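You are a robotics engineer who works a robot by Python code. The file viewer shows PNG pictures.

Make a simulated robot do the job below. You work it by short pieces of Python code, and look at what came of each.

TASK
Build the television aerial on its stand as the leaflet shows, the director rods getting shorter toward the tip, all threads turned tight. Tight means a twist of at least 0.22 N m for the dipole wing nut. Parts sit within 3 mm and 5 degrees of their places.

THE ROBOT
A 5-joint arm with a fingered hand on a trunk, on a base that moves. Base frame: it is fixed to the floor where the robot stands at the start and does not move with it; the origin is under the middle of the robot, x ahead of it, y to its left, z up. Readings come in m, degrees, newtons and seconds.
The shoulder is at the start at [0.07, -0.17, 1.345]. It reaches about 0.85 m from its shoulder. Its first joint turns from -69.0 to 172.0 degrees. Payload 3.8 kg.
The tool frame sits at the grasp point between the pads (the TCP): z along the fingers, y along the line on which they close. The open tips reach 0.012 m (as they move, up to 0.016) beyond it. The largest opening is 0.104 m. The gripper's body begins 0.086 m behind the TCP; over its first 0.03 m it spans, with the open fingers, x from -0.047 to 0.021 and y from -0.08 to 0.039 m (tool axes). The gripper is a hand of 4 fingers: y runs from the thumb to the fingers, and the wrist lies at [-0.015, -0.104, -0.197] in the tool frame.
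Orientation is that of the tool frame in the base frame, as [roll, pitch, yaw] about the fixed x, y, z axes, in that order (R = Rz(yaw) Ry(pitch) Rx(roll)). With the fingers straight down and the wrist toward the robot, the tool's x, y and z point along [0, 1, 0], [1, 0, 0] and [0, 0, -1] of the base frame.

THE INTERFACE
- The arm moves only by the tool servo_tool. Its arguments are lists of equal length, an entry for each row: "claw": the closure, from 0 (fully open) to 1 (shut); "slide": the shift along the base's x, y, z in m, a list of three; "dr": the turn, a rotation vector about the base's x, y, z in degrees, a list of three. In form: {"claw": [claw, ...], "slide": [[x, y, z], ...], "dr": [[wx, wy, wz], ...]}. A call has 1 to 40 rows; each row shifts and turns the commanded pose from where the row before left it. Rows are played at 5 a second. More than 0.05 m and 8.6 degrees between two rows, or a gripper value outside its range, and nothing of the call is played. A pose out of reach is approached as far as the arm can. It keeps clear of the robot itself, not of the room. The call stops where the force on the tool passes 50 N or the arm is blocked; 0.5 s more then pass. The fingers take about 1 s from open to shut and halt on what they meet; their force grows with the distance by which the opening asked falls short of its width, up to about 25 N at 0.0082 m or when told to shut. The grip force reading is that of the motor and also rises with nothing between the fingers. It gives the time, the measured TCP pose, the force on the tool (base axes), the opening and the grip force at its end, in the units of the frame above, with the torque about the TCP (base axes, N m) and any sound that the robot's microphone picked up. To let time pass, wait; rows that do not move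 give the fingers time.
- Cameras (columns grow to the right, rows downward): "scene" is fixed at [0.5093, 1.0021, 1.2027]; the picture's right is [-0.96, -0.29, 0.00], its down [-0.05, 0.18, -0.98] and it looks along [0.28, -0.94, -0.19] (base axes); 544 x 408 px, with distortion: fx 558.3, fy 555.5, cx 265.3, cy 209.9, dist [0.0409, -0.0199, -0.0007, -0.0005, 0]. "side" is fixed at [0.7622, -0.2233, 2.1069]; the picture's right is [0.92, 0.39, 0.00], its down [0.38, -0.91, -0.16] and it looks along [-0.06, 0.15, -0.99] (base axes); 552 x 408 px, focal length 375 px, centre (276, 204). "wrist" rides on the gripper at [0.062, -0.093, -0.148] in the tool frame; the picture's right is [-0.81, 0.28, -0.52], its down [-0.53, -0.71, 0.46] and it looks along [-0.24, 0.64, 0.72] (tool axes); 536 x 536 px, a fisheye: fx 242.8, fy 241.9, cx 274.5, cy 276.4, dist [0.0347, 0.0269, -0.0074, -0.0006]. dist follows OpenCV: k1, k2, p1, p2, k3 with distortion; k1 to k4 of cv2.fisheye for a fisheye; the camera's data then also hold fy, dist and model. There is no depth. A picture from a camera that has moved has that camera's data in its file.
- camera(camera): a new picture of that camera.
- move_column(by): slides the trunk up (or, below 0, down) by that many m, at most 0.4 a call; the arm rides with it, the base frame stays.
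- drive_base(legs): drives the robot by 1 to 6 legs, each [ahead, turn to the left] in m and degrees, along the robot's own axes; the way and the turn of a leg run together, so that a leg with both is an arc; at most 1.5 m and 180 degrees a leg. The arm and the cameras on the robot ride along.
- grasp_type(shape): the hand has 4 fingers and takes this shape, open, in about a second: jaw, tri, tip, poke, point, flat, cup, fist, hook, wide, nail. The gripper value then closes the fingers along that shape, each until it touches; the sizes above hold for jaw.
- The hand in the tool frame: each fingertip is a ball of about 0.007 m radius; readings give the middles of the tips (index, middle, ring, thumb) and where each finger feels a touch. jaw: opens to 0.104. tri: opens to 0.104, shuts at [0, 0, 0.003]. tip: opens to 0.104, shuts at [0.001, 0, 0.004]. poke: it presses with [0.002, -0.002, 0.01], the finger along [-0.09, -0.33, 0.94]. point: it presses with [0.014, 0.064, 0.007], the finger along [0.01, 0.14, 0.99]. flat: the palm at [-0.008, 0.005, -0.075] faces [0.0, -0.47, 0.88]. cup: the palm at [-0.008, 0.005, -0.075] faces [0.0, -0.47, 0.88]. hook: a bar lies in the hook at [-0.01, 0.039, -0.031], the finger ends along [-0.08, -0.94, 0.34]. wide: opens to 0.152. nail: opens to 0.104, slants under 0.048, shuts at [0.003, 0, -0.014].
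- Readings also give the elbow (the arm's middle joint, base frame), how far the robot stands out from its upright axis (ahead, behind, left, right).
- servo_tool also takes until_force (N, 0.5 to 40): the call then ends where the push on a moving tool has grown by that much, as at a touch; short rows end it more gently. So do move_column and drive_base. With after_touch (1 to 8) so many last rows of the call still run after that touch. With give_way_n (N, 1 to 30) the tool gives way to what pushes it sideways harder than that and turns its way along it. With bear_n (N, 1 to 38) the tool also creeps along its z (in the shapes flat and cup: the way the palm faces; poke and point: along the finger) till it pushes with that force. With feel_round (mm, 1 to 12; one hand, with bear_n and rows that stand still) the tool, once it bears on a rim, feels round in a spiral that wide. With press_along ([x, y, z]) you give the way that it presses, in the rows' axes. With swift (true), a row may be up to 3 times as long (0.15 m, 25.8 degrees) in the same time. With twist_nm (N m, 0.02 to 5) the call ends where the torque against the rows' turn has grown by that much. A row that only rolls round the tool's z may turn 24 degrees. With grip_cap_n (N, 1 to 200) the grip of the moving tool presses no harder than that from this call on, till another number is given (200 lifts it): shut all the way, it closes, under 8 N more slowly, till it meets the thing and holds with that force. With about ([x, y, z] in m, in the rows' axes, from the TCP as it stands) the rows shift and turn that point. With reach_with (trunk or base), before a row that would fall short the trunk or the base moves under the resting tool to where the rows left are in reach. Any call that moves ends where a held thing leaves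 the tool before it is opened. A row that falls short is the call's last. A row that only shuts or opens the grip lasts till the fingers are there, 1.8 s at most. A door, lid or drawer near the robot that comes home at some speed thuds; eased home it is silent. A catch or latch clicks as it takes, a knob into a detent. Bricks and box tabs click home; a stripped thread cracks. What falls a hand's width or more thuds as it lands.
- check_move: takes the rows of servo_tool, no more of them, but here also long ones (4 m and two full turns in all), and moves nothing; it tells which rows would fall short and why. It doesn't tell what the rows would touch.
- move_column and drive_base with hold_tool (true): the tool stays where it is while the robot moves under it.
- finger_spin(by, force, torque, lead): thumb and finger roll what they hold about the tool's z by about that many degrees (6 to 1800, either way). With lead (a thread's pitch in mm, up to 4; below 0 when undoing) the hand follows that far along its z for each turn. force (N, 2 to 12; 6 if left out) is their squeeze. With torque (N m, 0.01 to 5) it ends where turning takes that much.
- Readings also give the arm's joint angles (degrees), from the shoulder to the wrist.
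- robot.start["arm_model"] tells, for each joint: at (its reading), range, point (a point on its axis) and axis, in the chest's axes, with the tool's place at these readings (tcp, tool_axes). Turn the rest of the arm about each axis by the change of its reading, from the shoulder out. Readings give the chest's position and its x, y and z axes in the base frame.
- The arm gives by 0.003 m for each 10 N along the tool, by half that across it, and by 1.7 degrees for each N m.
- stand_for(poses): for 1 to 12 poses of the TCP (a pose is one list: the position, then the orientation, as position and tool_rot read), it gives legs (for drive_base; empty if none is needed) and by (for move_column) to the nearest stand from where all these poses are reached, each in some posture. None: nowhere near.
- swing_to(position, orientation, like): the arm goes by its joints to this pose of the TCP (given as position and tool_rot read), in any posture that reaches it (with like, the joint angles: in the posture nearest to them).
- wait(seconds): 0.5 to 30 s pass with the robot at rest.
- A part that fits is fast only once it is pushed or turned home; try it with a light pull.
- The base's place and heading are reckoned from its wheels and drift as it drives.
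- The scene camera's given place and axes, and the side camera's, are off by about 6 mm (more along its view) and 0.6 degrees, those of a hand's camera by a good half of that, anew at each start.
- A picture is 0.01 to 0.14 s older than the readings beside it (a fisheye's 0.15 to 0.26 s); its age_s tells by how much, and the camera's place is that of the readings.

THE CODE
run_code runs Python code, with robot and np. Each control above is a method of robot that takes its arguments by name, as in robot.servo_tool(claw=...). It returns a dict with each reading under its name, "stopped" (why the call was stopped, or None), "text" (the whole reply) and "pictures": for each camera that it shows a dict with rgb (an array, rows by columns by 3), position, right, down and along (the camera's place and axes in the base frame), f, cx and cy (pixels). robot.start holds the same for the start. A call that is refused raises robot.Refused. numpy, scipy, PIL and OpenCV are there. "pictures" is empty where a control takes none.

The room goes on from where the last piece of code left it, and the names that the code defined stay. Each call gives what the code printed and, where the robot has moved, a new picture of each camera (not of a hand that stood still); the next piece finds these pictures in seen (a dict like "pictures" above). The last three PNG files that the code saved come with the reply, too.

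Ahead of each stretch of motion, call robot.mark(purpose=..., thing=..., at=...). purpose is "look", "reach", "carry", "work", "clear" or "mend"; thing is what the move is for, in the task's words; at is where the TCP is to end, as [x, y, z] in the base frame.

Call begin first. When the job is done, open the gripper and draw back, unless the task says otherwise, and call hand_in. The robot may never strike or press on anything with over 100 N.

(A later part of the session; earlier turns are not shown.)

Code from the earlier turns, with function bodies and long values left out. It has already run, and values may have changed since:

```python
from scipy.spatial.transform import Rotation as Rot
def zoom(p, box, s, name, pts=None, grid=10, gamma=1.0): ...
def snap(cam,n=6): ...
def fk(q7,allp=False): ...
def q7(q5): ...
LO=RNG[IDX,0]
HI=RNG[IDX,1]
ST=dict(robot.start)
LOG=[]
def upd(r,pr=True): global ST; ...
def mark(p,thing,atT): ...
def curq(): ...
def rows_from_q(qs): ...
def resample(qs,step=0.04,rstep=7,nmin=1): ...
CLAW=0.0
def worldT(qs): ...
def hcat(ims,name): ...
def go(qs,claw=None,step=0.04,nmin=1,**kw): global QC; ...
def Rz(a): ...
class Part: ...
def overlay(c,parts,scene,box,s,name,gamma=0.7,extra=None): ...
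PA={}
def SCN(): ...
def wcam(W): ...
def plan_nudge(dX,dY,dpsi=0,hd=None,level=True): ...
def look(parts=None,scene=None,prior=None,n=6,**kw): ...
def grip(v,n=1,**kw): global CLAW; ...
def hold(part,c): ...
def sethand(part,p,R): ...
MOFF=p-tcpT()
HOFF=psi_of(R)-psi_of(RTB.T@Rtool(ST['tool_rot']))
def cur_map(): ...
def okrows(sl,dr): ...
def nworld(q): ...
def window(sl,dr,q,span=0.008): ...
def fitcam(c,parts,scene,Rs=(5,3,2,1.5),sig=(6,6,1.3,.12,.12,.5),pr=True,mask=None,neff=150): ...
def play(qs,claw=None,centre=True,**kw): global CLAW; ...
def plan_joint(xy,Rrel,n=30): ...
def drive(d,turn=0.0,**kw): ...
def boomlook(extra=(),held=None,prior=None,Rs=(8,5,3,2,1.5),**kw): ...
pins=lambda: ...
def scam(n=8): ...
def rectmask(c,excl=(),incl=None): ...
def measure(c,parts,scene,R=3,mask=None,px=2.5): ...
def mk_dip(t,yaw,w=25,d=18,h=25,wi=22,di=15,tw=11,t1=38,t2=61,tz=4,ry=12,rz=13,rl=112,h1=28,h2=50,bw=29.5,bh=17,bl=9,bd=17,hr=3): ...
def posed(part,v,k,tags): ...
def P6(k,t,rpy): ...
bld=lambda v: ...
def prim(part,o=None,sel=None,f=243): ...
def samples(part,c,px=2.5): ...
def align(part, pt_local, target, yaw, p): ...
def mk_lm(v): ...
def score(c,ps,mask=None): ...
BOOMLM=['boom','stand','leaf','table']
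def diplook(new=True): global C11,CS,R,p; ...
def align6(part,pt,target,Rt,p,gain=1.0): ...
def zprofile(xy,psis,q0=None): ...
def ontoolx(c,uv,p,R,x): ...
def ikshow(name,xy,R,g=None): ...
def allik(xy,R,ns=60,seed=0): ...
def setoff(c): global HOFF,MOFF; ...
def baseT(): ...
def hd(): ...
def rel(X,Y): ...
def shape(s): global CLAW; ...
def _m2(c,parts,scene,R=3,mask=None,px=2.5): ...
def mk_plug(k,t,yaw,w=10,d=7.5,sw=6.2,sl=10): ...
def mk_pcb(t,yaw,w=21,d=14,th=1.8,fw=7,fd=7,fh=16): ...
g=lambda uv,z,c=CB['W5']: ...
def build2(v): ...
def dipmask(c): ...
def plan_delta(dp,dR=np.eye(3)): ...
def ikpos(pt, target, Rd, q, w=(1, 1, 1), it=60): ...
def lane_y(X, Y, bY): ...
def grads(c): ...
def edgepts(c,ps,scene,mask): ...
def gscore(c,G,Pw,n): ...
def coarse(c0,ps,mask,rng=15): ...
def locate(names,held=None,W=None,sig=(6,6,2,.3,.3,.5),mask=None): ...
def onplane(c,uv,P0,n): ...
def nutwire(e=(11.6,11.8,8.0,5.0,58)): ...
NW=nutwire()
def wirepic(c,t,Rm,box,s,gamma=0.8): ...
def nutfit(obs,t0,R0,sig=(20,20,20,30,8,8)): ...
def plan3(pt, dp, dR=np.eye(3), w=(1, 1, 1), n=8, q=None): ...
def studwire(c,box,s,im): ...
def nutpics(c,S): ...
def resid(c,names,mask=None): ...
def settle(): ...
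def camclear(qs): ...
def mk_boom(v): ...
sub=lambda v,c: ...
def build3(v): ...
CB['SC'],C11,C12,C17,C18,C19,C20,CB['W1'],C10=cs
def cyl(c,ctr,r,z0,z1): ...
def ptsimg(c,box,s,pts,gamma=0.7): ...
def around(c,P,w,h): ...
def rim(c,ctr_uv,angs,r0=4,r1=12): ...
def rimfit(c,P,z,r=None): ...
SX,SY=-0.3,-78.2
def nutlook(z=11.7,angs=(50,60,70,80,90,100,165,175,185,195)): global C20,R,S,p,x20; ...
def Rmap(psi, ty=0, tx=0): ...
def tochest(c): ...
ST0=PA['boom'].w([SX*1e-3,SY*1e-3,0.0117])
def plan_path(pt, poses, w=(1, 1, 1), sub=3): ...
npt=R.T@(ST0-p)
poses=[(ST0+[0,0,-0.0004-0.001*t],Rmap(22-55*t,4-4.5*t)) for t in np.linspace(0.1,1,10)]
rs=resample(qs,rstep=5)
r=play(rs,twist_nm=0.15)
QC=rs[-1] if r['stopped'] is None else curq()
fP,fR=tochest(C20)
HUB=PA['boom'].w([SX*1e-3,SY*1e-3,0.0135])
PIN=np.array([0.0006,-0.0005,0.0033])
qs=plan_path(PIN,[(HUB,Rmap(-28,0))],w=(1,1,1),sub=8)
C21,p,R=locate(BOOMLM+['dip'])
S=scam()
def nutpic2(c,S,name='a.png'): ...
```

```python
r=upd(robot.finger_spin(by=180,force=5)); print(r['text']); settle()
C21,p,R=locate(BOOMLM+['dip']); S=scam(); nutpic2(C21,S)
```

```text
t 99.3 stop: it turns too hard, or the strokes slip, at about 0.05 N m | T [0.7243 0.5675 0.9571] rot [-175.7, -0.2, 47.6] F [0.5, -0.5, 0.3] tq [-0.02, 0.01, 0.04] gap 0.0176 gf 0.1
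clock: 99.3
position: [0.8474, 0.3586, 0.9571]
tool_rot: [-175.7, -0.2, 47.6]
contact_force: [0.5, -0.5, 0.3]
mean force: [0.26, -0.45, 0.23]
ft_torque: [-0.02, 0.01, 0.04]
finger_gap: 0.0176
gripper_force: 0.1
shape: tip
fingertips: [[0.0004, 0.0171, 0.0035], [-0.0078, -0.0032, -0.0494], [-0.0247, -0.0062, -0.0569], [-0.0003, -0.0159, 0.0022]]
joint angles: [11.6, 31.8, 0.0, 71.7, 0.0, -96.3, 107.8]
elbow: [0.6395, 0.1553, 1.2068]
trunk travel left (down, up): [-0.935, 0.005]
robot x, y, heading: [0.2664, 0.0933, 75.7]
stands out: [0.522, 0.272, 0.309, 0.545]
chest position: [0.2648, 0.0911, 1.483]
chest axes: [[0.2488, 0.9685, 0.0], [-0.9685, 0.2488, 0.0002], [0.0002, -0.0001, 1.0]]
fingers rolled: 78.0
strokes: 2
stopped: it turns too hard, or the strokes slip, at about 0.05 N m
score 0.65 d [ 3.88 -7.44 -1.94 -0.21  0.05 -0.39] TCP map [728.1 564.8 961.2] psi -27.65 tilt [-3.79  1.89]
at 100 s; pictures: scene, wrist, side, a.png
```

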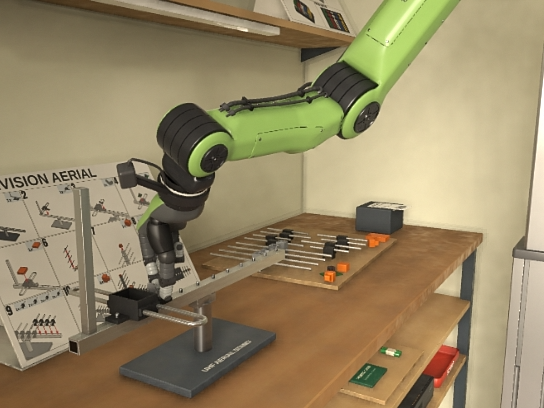

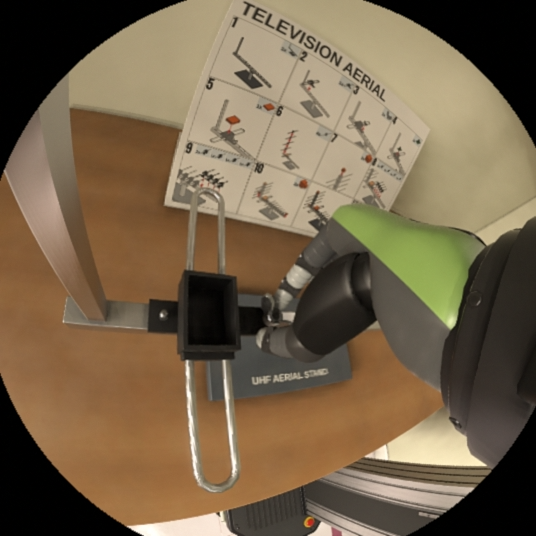

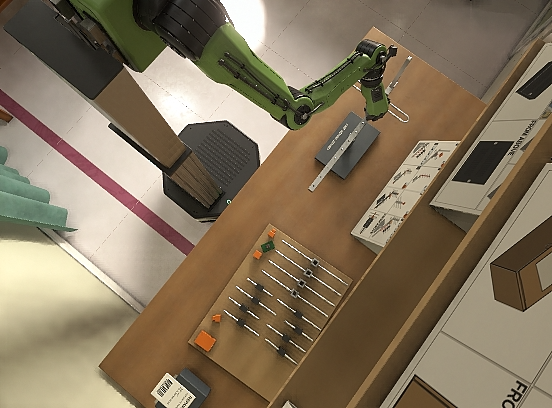

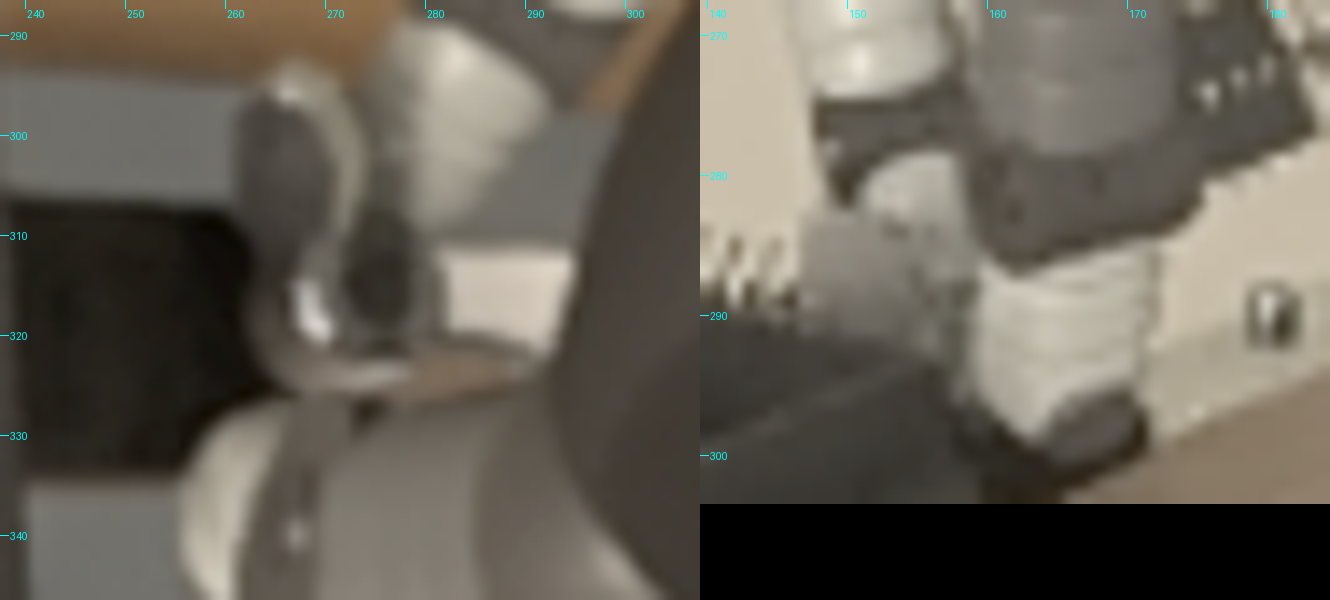

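```python
import inspect
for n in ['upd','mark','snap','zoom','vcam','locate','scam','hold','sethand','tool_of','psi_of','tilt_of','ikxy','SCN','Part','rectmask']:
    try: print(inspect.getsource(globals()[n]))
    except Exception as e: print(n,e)
print(MOFF, HOFF, QC, curq(), HUB, ST0)
```

```text
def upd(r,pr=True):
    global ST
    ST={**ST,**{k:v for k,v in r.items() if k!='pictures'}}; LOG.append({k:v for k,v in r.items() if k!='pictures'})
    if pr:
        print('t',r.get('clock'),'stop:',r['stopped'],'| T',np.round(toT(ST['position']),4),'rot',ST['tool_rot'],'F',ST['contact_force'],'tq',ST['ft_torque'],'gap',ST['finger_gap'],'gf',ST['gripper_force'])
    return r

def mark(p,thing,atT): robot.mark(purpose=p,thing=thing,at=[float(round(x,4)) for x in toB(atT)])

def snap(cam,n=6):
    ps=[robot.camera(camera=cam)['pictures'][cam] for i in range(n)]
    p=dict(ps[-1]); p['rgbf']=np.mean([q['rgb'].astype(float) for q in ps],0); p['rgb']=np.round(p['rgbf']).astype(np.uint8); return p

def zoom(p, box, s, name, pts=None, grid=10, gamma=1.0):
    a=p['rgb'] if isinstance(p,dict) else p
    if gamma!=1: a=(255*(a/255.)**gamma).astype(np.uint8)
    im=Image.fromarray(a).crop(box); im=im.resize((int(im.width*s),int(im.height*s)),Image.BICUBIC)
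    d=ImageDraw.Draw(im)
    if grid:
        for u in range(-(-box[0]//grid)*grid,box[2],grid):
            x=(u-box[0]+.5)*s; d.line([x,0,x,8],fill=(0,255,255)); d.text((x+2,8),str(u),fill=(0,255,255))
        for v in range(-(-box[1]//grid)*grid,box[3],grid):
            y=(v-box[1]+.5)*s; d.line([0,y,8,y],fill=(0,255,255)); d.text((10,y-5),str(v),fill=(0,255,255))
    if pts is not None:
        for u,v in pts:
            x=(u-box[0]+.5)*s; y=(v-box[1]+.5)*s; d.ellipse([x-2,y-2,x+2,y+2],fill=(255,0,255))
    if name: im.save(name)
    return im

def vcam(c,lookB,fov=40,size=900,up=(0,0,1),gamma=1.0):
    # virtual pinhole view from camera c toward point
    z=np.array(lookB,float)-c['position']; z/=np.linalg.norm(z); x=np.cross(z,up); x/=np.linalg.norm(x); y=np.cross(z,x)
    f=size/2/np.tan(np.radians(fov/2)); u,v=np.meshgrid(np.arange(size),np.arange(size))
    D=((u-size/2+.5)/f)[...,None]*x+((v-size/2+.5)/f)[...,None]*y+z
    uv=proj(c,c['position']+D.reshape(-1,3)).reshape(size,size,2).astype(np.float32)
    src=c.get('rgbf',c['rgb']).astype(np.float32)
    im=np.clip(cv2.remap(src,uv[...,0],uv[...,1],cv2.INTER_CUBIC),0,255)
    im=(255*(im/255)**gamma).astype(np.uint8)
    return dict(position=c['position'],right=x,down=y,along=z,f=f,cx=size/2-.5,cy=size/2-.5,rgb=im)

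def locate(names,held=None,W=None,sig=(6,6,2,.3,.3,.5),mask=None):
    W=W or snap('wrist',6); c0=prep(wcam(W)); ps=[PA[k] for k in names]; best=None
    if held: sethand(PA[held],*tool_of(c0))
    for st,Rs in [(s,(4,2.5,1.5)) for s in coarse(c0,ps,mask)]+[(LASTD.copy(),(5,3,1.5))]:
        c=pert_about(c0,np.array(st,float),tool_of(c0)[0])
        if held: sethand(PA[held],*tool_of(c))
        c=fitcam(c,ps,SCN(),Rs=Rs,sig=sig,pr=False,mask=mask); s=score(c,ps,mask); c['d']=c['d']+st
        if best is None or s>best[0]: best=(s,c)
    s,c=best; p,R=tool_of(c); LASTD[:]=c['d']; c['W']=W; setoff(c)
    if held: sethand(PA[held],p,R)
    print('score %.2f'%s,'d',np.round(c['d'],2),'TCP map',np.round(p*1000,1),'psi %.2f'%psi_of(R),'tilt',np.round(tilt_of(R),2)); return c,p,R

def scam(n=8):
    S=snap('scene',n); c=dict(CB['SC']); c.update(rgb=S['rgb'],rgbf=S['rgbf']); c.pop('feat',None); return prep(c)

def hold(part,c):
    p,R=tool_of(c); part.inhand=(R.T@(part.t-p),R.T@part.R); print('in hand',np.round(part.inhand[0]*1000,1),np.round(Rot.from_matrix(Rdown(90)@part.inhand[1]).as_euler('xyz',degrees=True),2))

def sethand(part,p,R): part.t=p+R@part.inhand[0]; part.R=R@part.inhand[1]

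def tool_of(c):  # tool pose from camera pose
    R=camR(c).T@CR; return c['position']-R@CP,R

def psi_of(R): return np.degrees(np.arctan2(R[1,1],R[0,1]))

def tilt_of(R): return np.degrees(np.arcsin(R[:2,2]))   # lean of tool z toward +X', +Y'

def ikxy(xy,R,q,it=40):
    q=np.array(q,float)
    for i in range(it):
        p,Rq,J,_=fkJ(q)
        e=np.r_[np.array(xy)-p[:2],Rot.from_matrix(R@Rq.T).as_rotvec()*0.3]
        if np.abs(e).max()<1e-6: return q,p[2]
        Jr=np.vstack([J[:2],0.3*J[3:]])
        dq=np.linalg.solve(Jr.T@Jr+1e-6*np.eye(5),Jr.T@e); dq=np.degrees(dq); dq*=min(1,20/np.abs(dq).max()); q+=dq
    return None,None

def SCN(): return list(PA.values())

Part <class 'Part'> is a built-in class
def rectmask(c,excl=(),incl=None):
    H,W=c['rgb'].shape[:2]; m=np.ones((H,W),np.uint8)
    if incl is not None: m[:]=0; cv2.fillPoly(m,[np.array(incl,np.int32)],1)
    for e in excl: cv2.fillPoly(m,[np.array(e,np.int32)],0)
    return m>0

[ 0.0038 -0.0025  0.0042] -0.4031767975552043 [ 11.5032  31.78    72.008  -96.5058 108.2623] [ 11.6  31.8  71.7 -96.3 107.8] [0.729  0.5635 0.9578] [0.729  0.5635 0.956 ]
at 100 s; pictures: none, as the robot has not moved
```

```python
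cw=snap('wrist',4); S=snap('scene',6); sd=snap('side',4)
from PIL import Image
Image.fromarray(np.clip(cw['rgb'],0,255).astype(np.uint8)).resize((1072,1072),Image.BICUBIC).save('w.png')
Image.fromarray(np.clip(S['rgb'],0,255).astype(np.uint8)).resize((1088,816),Image.BICUBIC).save('s.png')
Image.fromarray(np.clip(sd['rgb'],0,255).astype(np.uint8)).resize((1104,816),Image.BICUBIC).save('d.png')
```

```text
at 100 s; pictures: w.png, s.png, d.png
```

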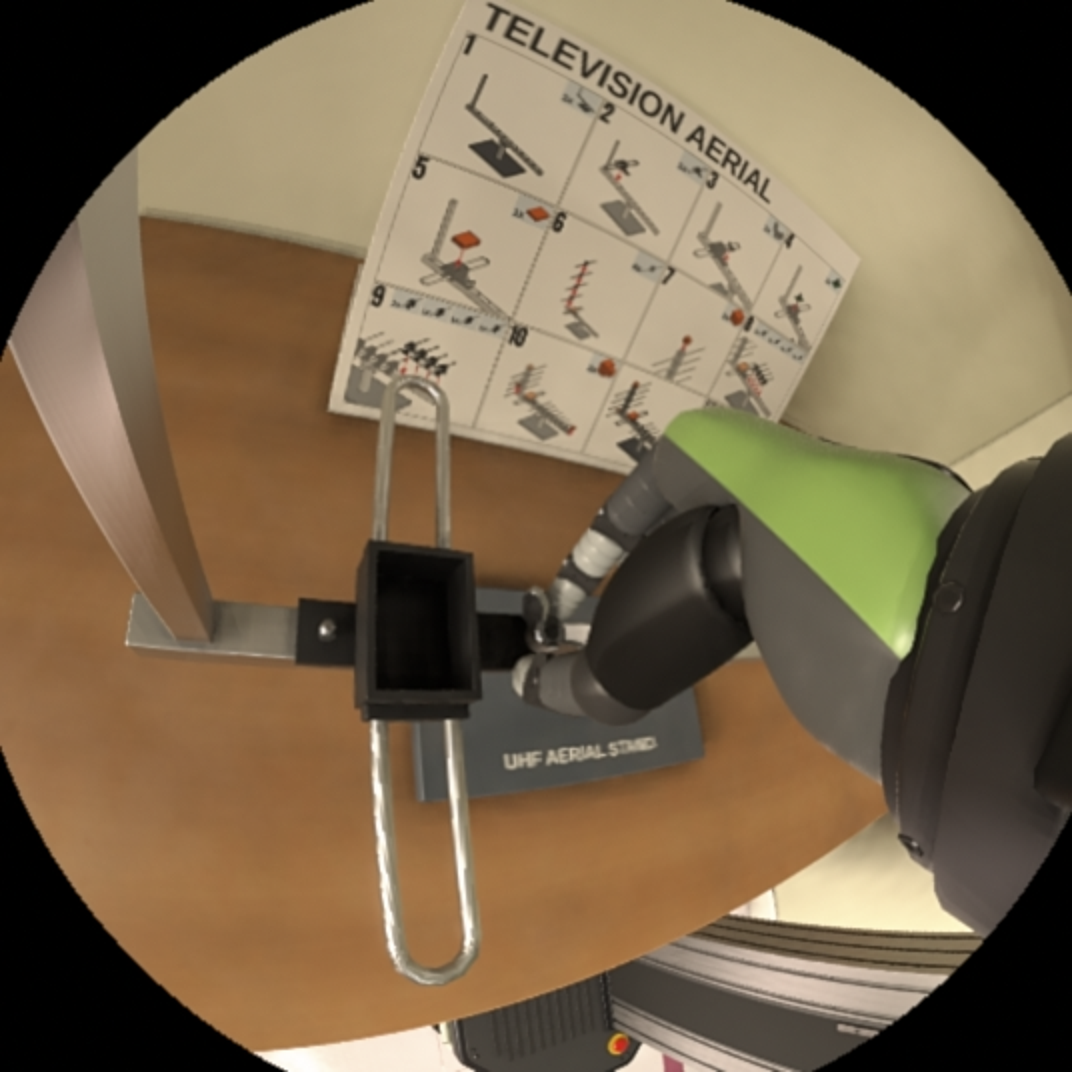

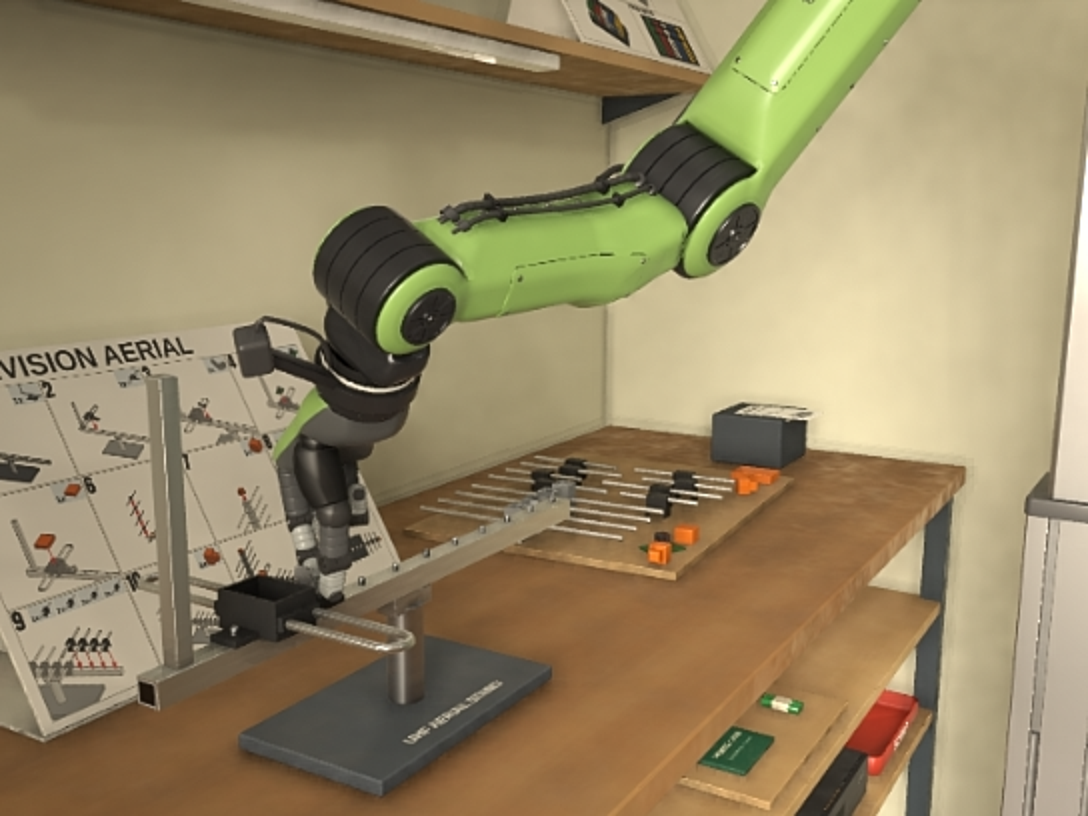

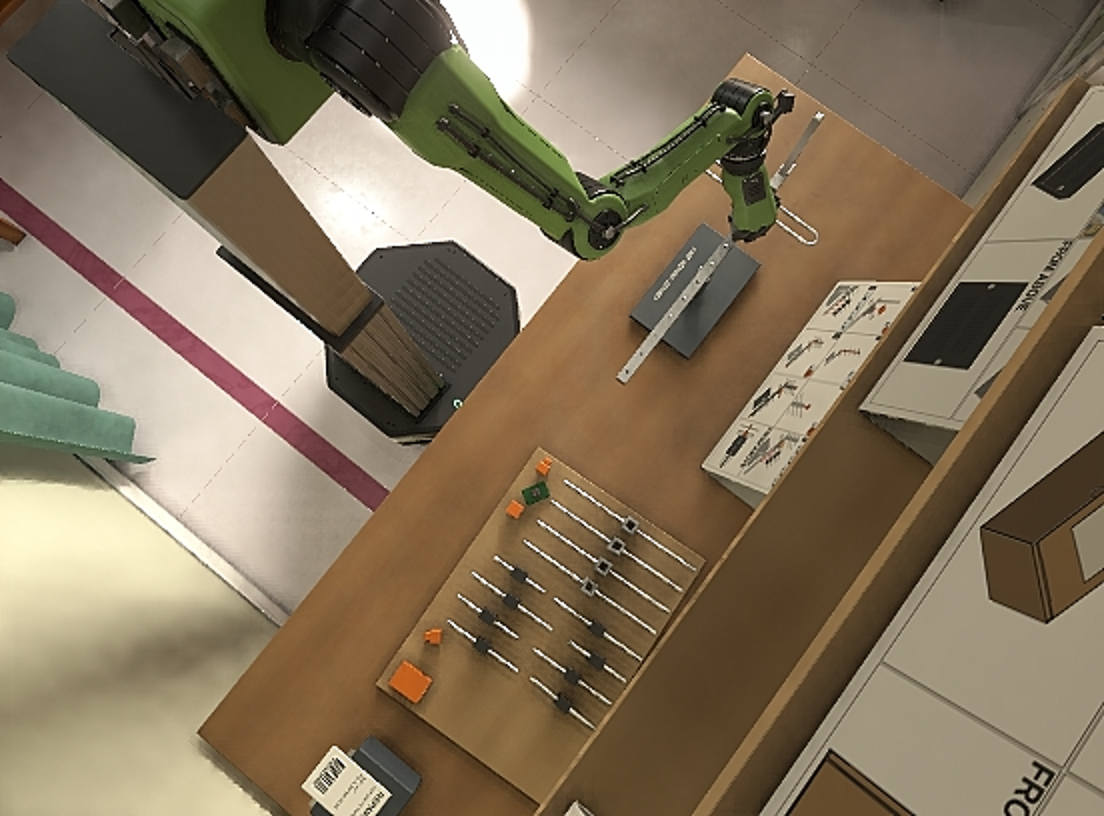

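```python
try: print(np.round(np.array(NW)*1000,1)[:60])
except Exception as e: print(type(NW),len(NW),[np.round(np.array(x)*1000,1) for x in NW][:12])
for l in LOG:
    if l.get('shape')=='tip' and 'fingertips' in l: print(l['clock'],l['finger_gap'],l['fingertips'][0],l['fingertips'][3])
c,p,R=locate(['boom','dip','stand','leaf'])
S=scam(6)
nutpic2(c,S)
```

```text
[[ 6.2  0.   8.5]
 [ 6.2  1.   8.5]
 [ 5.9  2.   8.5]
 [ 5.5  2.9  8.5]
 [ 5.   3.8  8.5]
 [ 4.3  4.5  8.5]
 [ 3.6  5.1  8.5]
 [ 2.7  5.6  8.5]
 [ 1.7  6.   8.5]
 [ 0.8  6.2  8.5]
 [-0.3  6.2  8.5]
 [-1.3  6.1  8.5]
 [-2.2  5.8  8.5]
 [-3.1  5.4  8.5]
 [-4.   4.8  8.5]
 [-4.7  4.1  8.5]
 [-5.3  3.3  8.5]
 [-5.7  2.4  8.5]
 [-6.1  1.5  8.5]
 [-6.2  0.5  8.5]
 [-6.2 -0.5  8.5]
 [-6.1 -1.5  8.5]
 [-5.7 -2.4  8.5]
 [-5.3 -3.3  8.5]
 [-4.7 -4.1  8.5]
 [-4.  -4.8  8.5]
 [-3.1 -5.4  8.5]
 [-2.2 -5.8  8.5]
 [-1.3 -6.1  8.5]
 [-0.3 -6.2  8.5]
 [ 0.8 -6.2  8.5]
 [ 1.7 -6.   8.5]
 [ 2.7 -5.6  8.5]
 [ 3.6 -5.1  8.5]
 [ 4.3 -4.5  8.5]
 [ 5.  -3.8  8.5]
 [ 5.5 -2.9  8.5]
 [ 5.9 -2.   8.5]
 [ 6.2 -1.   8.5]
 [ 6.2 -0.   8.5]
 [ 2.8  0.   8.5]
 [ 2.8  0.4  8.5]
 [ 2.7  0.9  8.5]
 [ 2.5  1.3  8.5]
 [ 2.2  1.7  8.5]
 [ 1.9  2.   8.5]
 [ 1.6  2.3  8.5]
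 [ 1.2  2.5  8.5]
 [ 0.8  2.7  8.5]
 [ 0.3  2.8  8.5]
 [-0.1  2.8  8.5]
 [-0.6  2.7  8.5]
 [-1.   2.6  8.5]
 [-1.4  2.4  8.5]
 [-1.8  2.2  8.5]
 [-2.1  1.9  8.5]
 [-2.4  1.5  8.5]
 [-2.6  1.1  8.5]
 [-2.7  0.7  8.5]
 [-2.8  0.2  8.5]]
53.4 0.0971 [0.0011, 0.0563, 0.003] [0.0003, -0.0592, 0.0022]
57.1 0.0272 [0.0015, 0.0166, 0.0027] [-0.0001, -0.0198, 0.0016]
58.0 0.024 [0.0012, 0.0141, 0.0026] [0.001, -0.015, 0.0016]
59.2 0.0225 [0.0005, 0.0177, 0.0038] [-0.0002, -0.0191, 0.0034]
60.1 0.0225 [0.0005, 0.0177, 0.0038] [-0.0002, -0.0191, 0.0034]
61.9 0.0225 [0.0005, 0.0177, 0.0038] [-0.0002, -0.0187, 0.0032]
62.5 0.0096 [0.001, 0.0111, 0.0037] [0.0004, -0.0124, 0.003]
63.5 0.0104 [0.0006, 0.007, 0.0028] [0.0, -0.0087, 0.001]
64.8 0.0092 [0.0006, 0.007, 0.0028] [0.0002, -0.0085, 0.0021]
66.8 0.0087 [0.0006, 0.007, 0.0028] [0.0012, -0.0065, 0.0023]
67.6 0.0087 [0.0006, 0.007, 0.0028] [0.0012, -0.0065, 0.0023]
70.6 0.0072 [0.0006, 0.007, 0.0028] [0.0007, -0.0086, 0.0015]
71.6 0.0073 [0.0006, 0.007, 0.0028] [0.001, -0.008, 0.0021]
72.1 0.0073 [0.0006, 0.007, 0.0028] [0.001, -0.008, 0.0021]
73.2 0.0073 [0.0006, 0.007, 0.0028] [0.001, -0.008, 0.0021]
73.7 0.0073 [0.0006, 0.007, 0.0028] [-0.0005, -0.0082, 0.0023]
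74.7 0.0072 [0.0006, 0.007, 0.0028] [-0.0005, -0.0082, 0.0023]
75.2 0.0065 [0.0024, 0.0075, 0.0031] [-0.0005, -0.0082, 0.0023]
77.8 0.0051 [0.0031, 0.006, 0.0034] [0.0018, -0.0083, 0.0017]
78.3 0.0052 [0.0031, 0.006, 0.0034] [0.0018, -0.0083, 0.0017]
79.6 0.0052 [0.0031, 0.006, 0.0034] [0.0018, -0.0083, 0.0017]
80.1 0.0052 [0.0031, 0.006, 0.0034] [0.0018, -0.0083, 0.0017]
82.9 0.0021 [0.0017, 0.0065, 0.0038] [0.0015, -0.0071, 0.0029]
83.4 0.0031 [0.0017, 0.0065, 0.0038] [0.0006, -0.0065, 0.0021]
84.4 0.0034 [0.0017, 0.0065, 0.0038] [0.0006, -0.0065, 0.0021]
84.9 0.0034 [0.0017, 0.0065, 0.0038] [0.0006, -0.0065, 0.0021]
88.1 0.002 [0.0047, 0.0059, 0.0039] [-0.0001, -0.006, 0.0021]
88.6 0.002 [0.0047, 0.0059, 0.0039] [-0.0001, -0.006, 0.0021]
90.4 0.0217 [0.0, 0.0184, 0.0043] [0.0, -0.0188, 0.0028]
91.6 0.0213 [0.0, 0.0184, 0.0043] [0.0, -0.0188, 0.0028]
92.1 0.0213 [0.0, 0.0184, 0.0043] [0.0, -0.0188, 0.0028]
99.3 0.0176 [0.0004, 0.0171, 0.0035] [-0.0003, -0.0159, 0.0022]
99.8 0.0186 [0.0004, 0.0171, 0.0035] [-0.0002, -0.0169, 0.0029]
score 0.65 d [ 3.89 -7.44 -2.04 -0.18  0.01 -0.38] TCP map [728.1 564.8 961.1] psi -27.64 tilt [-3.75  1.91]
at 100 s; pictures: a.png
```

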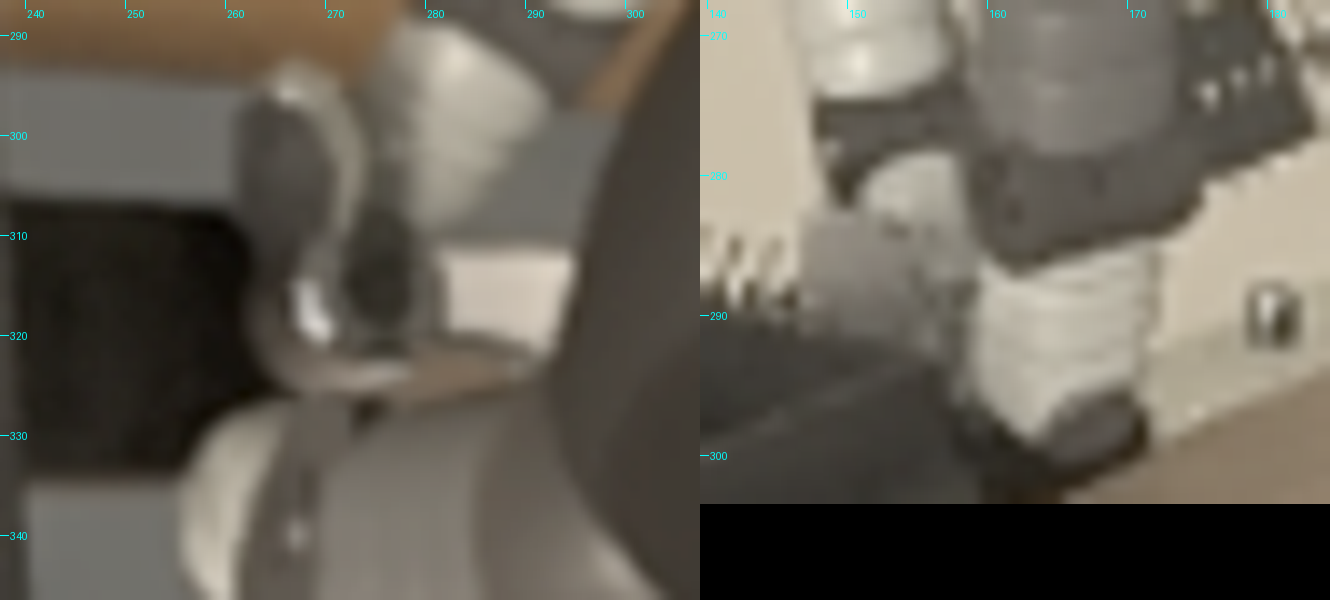

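```python
A=np.round(np.array(NW)*1000,1); print(len(A)); w=A[(np.abs(A[:,0])>6.3)&(A[:,0]>0)]; print(w[::3])
B=PA['boom']; STUD=B.w(np.array([SX,SY,0.]))if abs(SY)<1 else B.w(np.array([SX,SY,0.])*1e-3); print(SX,SY,STUD)
ims=[wirepic(c,STUD+np.array([0,0,0.0078]),Rz(b),around(c,HUB,60,60),8) for b in (25,35,45)]
hcat(ims,'a.png')
```

```text
280
[]
-0.3 -78.2 [0.729  0.5635 0.9443]
at 100 s; pictures: a.png
```

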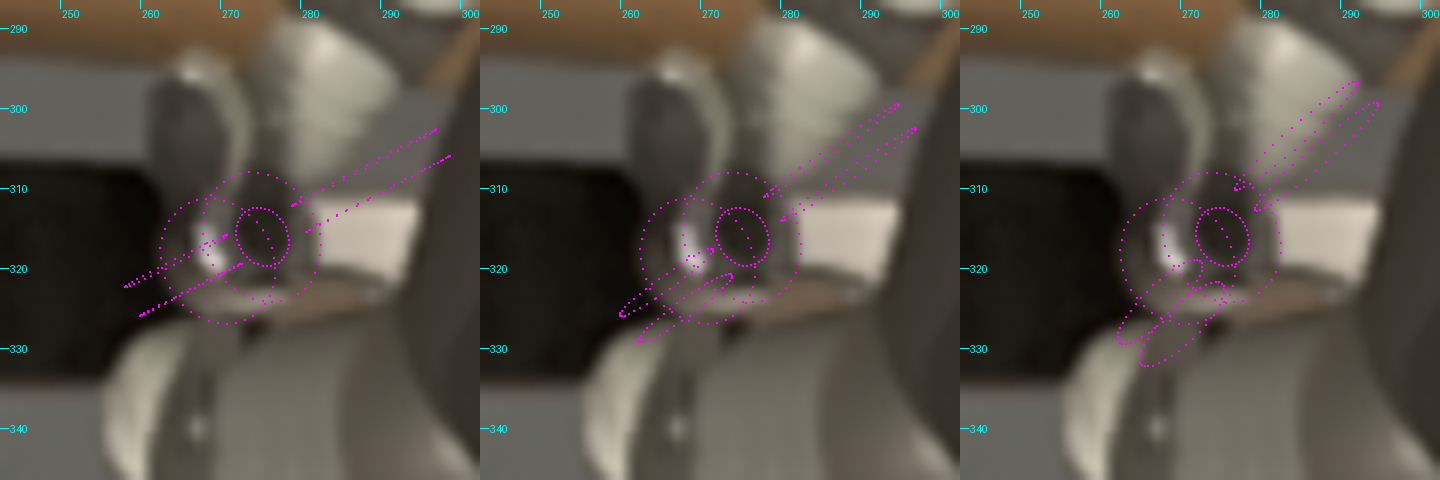

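```python
w=A[(A[:,1]>6.3)&(A[:,0]>0)]; print(w[::2])
ims=[wirepic(c,STUD+np.array([0,0,0.0078]),Rz(b-90),around(c,HUB,60,60),8) for b in (35,45,55)]
hcat(ims,'a.png')
```

```text
[[ 1.4 15.8 18.6]
 [ 1.4 14.3 19.1]
 [ 1.4 12.4 18.8]
 [ 1.4 10.5 17.8]
 [ 1.4  8.7 16.2]
 [ 1.4  7.2 14.2]
 [ 1.4  6.5  5.8]
 [ 1.4  7.7  4.8]
 [ 1.4  9.4  4.5]
 [ 1.4 11.2  5. ]
 [ 1.4 13.2  6.1]
 [ 1.4 14.9  7.8]
 [ 1.4 16.3 10. ]
 [ 1.4 17.2 12.3]
 [ 1.4 17.6 14.6]
 [ 1.4 17.3 16.6]
 [ 1.4 16.5 18.1]]
at 100 s; pictures: a.png
```

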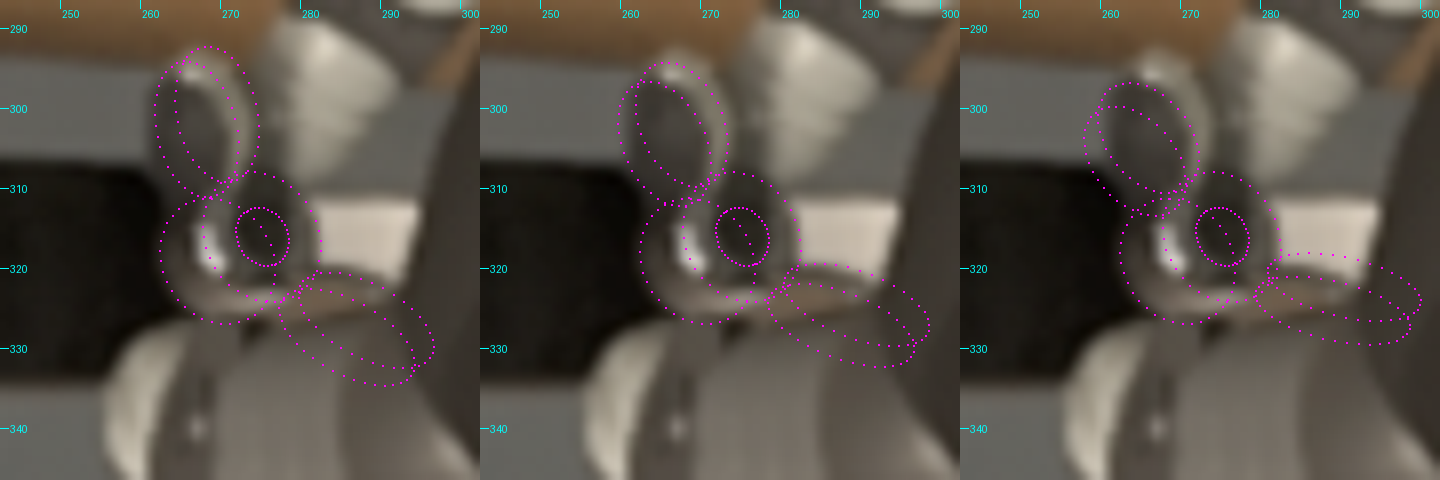

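```python
def play(qs,claw=None,centre=True,**kw):
    global CLAW
    sl,dr=rows_from_q(qs); n=len(sl); qs=np.array(qs)
    if centre:
        L=np.r_[0,np.cumsum(np.linalg.norm(sl,axis=1)+np.linalg.norm(dr,axis=1)*0.003)]
        ks=[n] if L[-1]<0.15 else sorted({int(np.argmin(np.abs(L-L[-1]*f))) for f in (0.33,0.66)}|{n})
        off=np.zeros((n+1,3)); k0=0
        for k in ks:
            if k<=k0: continue
            off[k0:]=off[k0]; nw=nworld(qs[k]); best=None
            for o in (0,-0.002,0.002,-0.004,0.004):
                t=np.clip((L-L[k0])/(L[k]-L[k0]),0,1)[:,None]; s2=sl+np.diff(off+t*nw*o,axis=0)
                if okrows(s2[:k],dr[:k]): best=o; break
            if best is None: print(robot.check_move(claw=[CLAW]*k,slide=sl[:k].tolist(),dr=dr[:k].tolist())['text']); raise RuntimeError('short')
            o=best+np.mean(window(s2[:k],dr[:k],qs[k]))*1e-3
            if L[-1]<0.15 and abs(o)<0.0009: o=0
            off=off+t*nw*o; k0=k
        sl=sl+np.diff(off,axis=0)
        if np.abs(off).max()>0: print('centred by',np.round(off[-1]*1000,1))
    cl=np.array(claw,float) if np.ndim(claw)==1 else np.linspace(CLAW,CLAW if claw is None else claw,n+1)[1:]
    a=dict(claw=[float(x) for x in cl],slide=sl.tolist(),dr=dr.tolist())
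    c=robot.check_move(**a)
    if 'would fall short' in c: print('CHECK',c['text']); raise RuntimeError('short')
    r=upd(robot.servo_tool(**a,**kw)); CLAW=float(cl[-1])
    if 'out of reach' in r['text']: print([l for l in r['text'].split('\n') if 'out of reach' in l]); r['stopped']='short'
    return r
def rows_path(items,w=(1,1,1)):
    q=QC.copy(); qs=[q]; E=[]
    for pt,P,Rm in items:
        q,e=ikpos(np.array(pt,float),fP(P),fR(Rm),q,w); qs.append(q); E.append(e)
        if (q<LO+1).any() or (q>HI-1).any(): raise RuntimeError('limit %s'%q)
    print('orientation gives: max',np.round(np.abs(E).max(0),1),'last',np.round(E[-1],1)); return np.array(qs)
def thumb(cl): return np.array([0,-(0.052*(1-cl)+0.0074),0.0027])
def polar(b,r,z): return STUD+np.array([r*np.cos(np.radians(b)),r*np.sin(np.radians(b)),z])
fP,fR=tochest(c)
t0=p+R@np.array([0,-0.0169,0.0029])-STUD; b0=np.degrees(np.arctan2(t0[1],t0[0])); print(np.round(t0*1000,1),b0)
Rs=Rmap(-6); dRv=Rot.from_matrix(Rs@R.T).as_rotvec()
items=[]; cls=[]
for t in np.linspace(0,1,6)[1:]:
    cl=0.8+(0.62-0.8)*min(1,t*1.25); cls.append(cl)
    items.append((thumb(cl),polar(b0+(90-b0)*t,0.0172+(0.0153-0.0172)*t,t0[2]+(0.0195-t0[2])*t),Rot.from_rotvec(dRv*t).as_matrix()@R))
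for k in range(1,13):
    cls.append(0.62); items.append((thumb(0.62),polar(90-30*k,0.0155,0.0195),Rs))
qs=rows_path(items,w=(1,1,0.5)); print(np.round(qs,1))
sl,dr=rows_from_q(qs); print(np.round(np.linalg.norm(sl,axis=1)*1000,1),np.round(np.linalg.norm(dr,axis=1),1))
```

```text
[-16.    9.2  15.1] 150.1577039319266
orientation gives: max [2.2 0.4 0.8] last [ 1.9  0.4 -0.8]
[[ 11.5  31.8  72.  -96.5 108.3]
 [ 10.6  32.6  72.6 -94.  104.8]
 [  9.8  33.3  73.2 -91.5 101.4]
 [  8.9  34.   73.8 -88.8  98. ]
 [  7.9  34.8  74.4 -86.1  94.6]
 [  6.8  35.4  75.3 -83.6  91.3]
 [  6.9  36.   74.4 -83.   91.3]
 [  6.1  36.6  74.7 -82.9  91.8]
 [  4.6  37.2  76.  -83.3  92.7]
 [  2.9  37.5  77.9 -84.1  93.8]
 [  1.4  37.5  80.  -85.   94.7]
 [  0.6  37.1  81.6 -85.9  95.2]
 [  0.7  36.5  82.4 -86.5  95.1]
 [  1.6  35.9  82.1 -86.6  94.5]
 [  3.   35.3  80.9 -86.3  93.6]
 [  4.6  35.   79.  -85.5  92.6]
 [  6.   35.1  77.  -84.5  91.8]
 [  6.9  35.4  75.3 -83.6  91.3]]
[7.2 6.3 6.5 6.5 4.3 8.  8.1 8.1 8.1 8.  8.  8.  8.1 8.1 8.1 8.1 8. ] [4.3 4.5 4.5 4.6 4.6 0.6 0.8 0.7 0.5 0.1 0.3 0.6 0.8 0.7 0.4 0.1 0.3]
at 100 s; pictures: none, as the robot has not moved
```

```python
mark('work','dipole wing nut',worldT(qs[-1])[0])
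r=play(qs,claw=cls,centre=False,until_force=5); QC=qs[-1].copy() if r['stopped'] is None else curq()
print(r['text'])
settle()
c,p,R=locate(['boom','dip','stand','leaf']); S=scam(6)
th=p+R@np.array(ST['fingertips'][3])-STUD; print('thumb',np.round(th*1000,1))
nutpic2(c,S)
```

```text
t 102.7 stop: stopped in row 9: the force on the tool changed by as much as was asked; the commanded pose now lies on the row's line, as far along as the tool got | T [0.7651 0.5716 0.9623] rot [-179.6, -1.0, 69.3] F [-0.3, 1.5, -0.4] tq [0.02, -0.04, -0.03] gap 0.0375 gf 0.1
clock: 102.7
position: [0.8878, 0.3519, 0.9623]
tool_rot: [-179.6, -1.0, 69.3]
contact_force: [-0.3, 1.5, -0.4]
ft_torque: [0.02, -0.04, -0.03]
finger_gap: 0.0375
gripper_force: 0.1
shape: tip
fingertips: [[0.0004, 0.0267, 0.0034], [-0.0086, -0.0028, -0.0464], [-0.025, -0.0073, -0.0545], [-0.001, -0.0233, 0.0022]]
touch: [-, -, -, [-0.0084, -0.0257, 0.0001]]
joint angles: [5.7, 36.8, 0.0, 75.2, 0.0, -82.6, 92.2]
elbow: [0.6561, 0.1204, 1.2122]
joints allow a turn about the tool's z of: [0.0, 0.0]
trunk travel left (down, up): [-0.935, 0.005]
robot x, y, heading: [0.2664, 0.0933, 75.7]
stands out: [0.496, 0.272, 0.309, 0.589]
chest position: [0.2648, 0.0916, 1.483]
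chest axes: [[0.2494, 0.9684, -0.0004], [-0.9684, 0.2494, 0.0002], [0.0003, 0.0003, 1.0]]
stopped in row 9: the force on the tool changed by as much as was asked; the commanded pose now lies on the row's line, as far along as the tool got
score 0.68 d [ 7.02 -7.37 -1.47 -0.18 -0.12 -0.44] TCP map [769.3 568.3 967.8] psi -5.99 tilt [-0.28  0.82]
thumb [14.9  6.8 20.2]
at 103 s; pictures: scene, wrist, side, a.png
```

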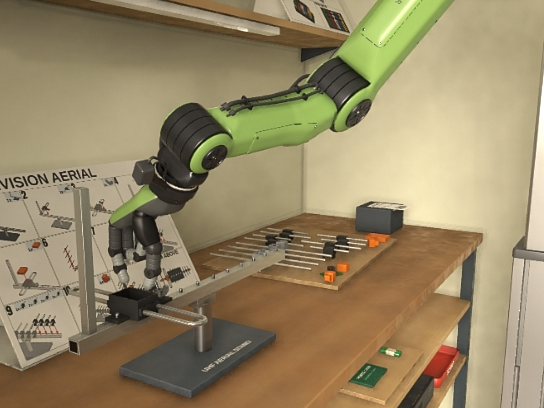

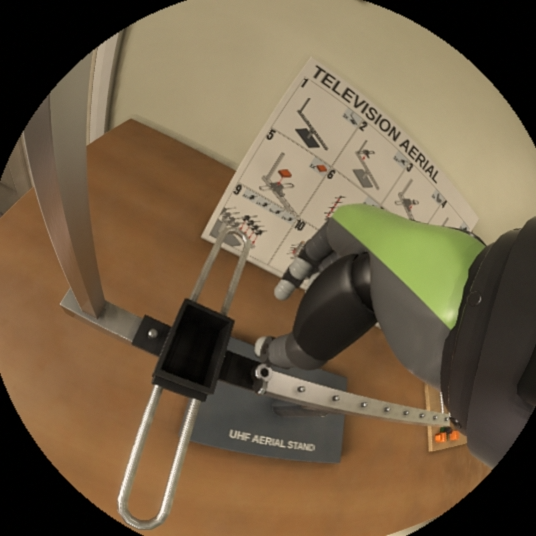

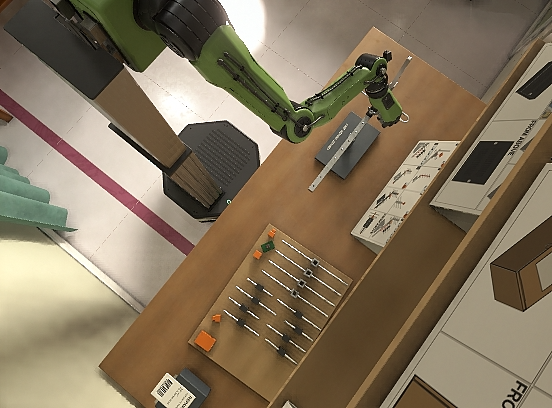

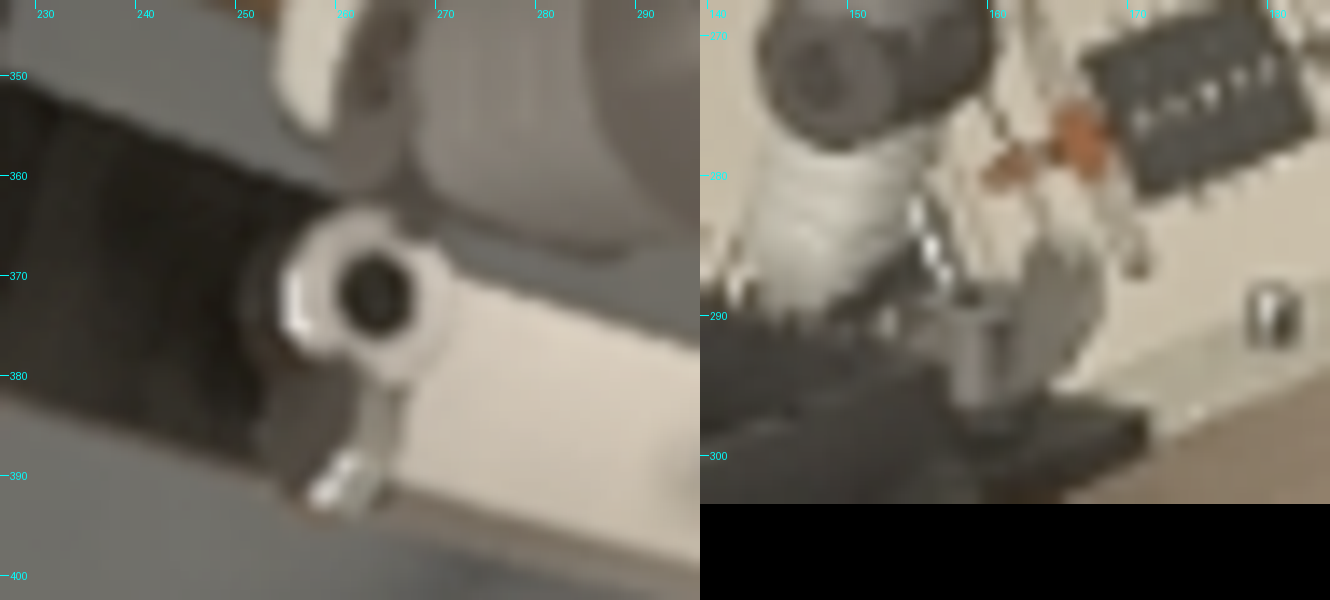

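```python
ims=[wirepic(c,STUD+np.array([0,0,z]),Rz(-8-90),around(c,HUB,50,50),10) for z in (0.0046,0.0075)]
hcat(ims,'a.png')
S=scam(16)
ims=[wirepic(S,STUD+np.array([0,0,z]),Rz(-8-90),(143,277,178,305),14) for z in (0.0046,0.0075)]+[zoom(S,(143,277,178,305),14,None,gamma=0.55)]
hcat(ims,'b.png')
overlay(S,[PA['dip'],PA['boom']],SCN(),(100,270,190,330),12,'c.png',gamma=0.55)
```

```text
at 103 s; pictures: a.png, b.png, c.png
```

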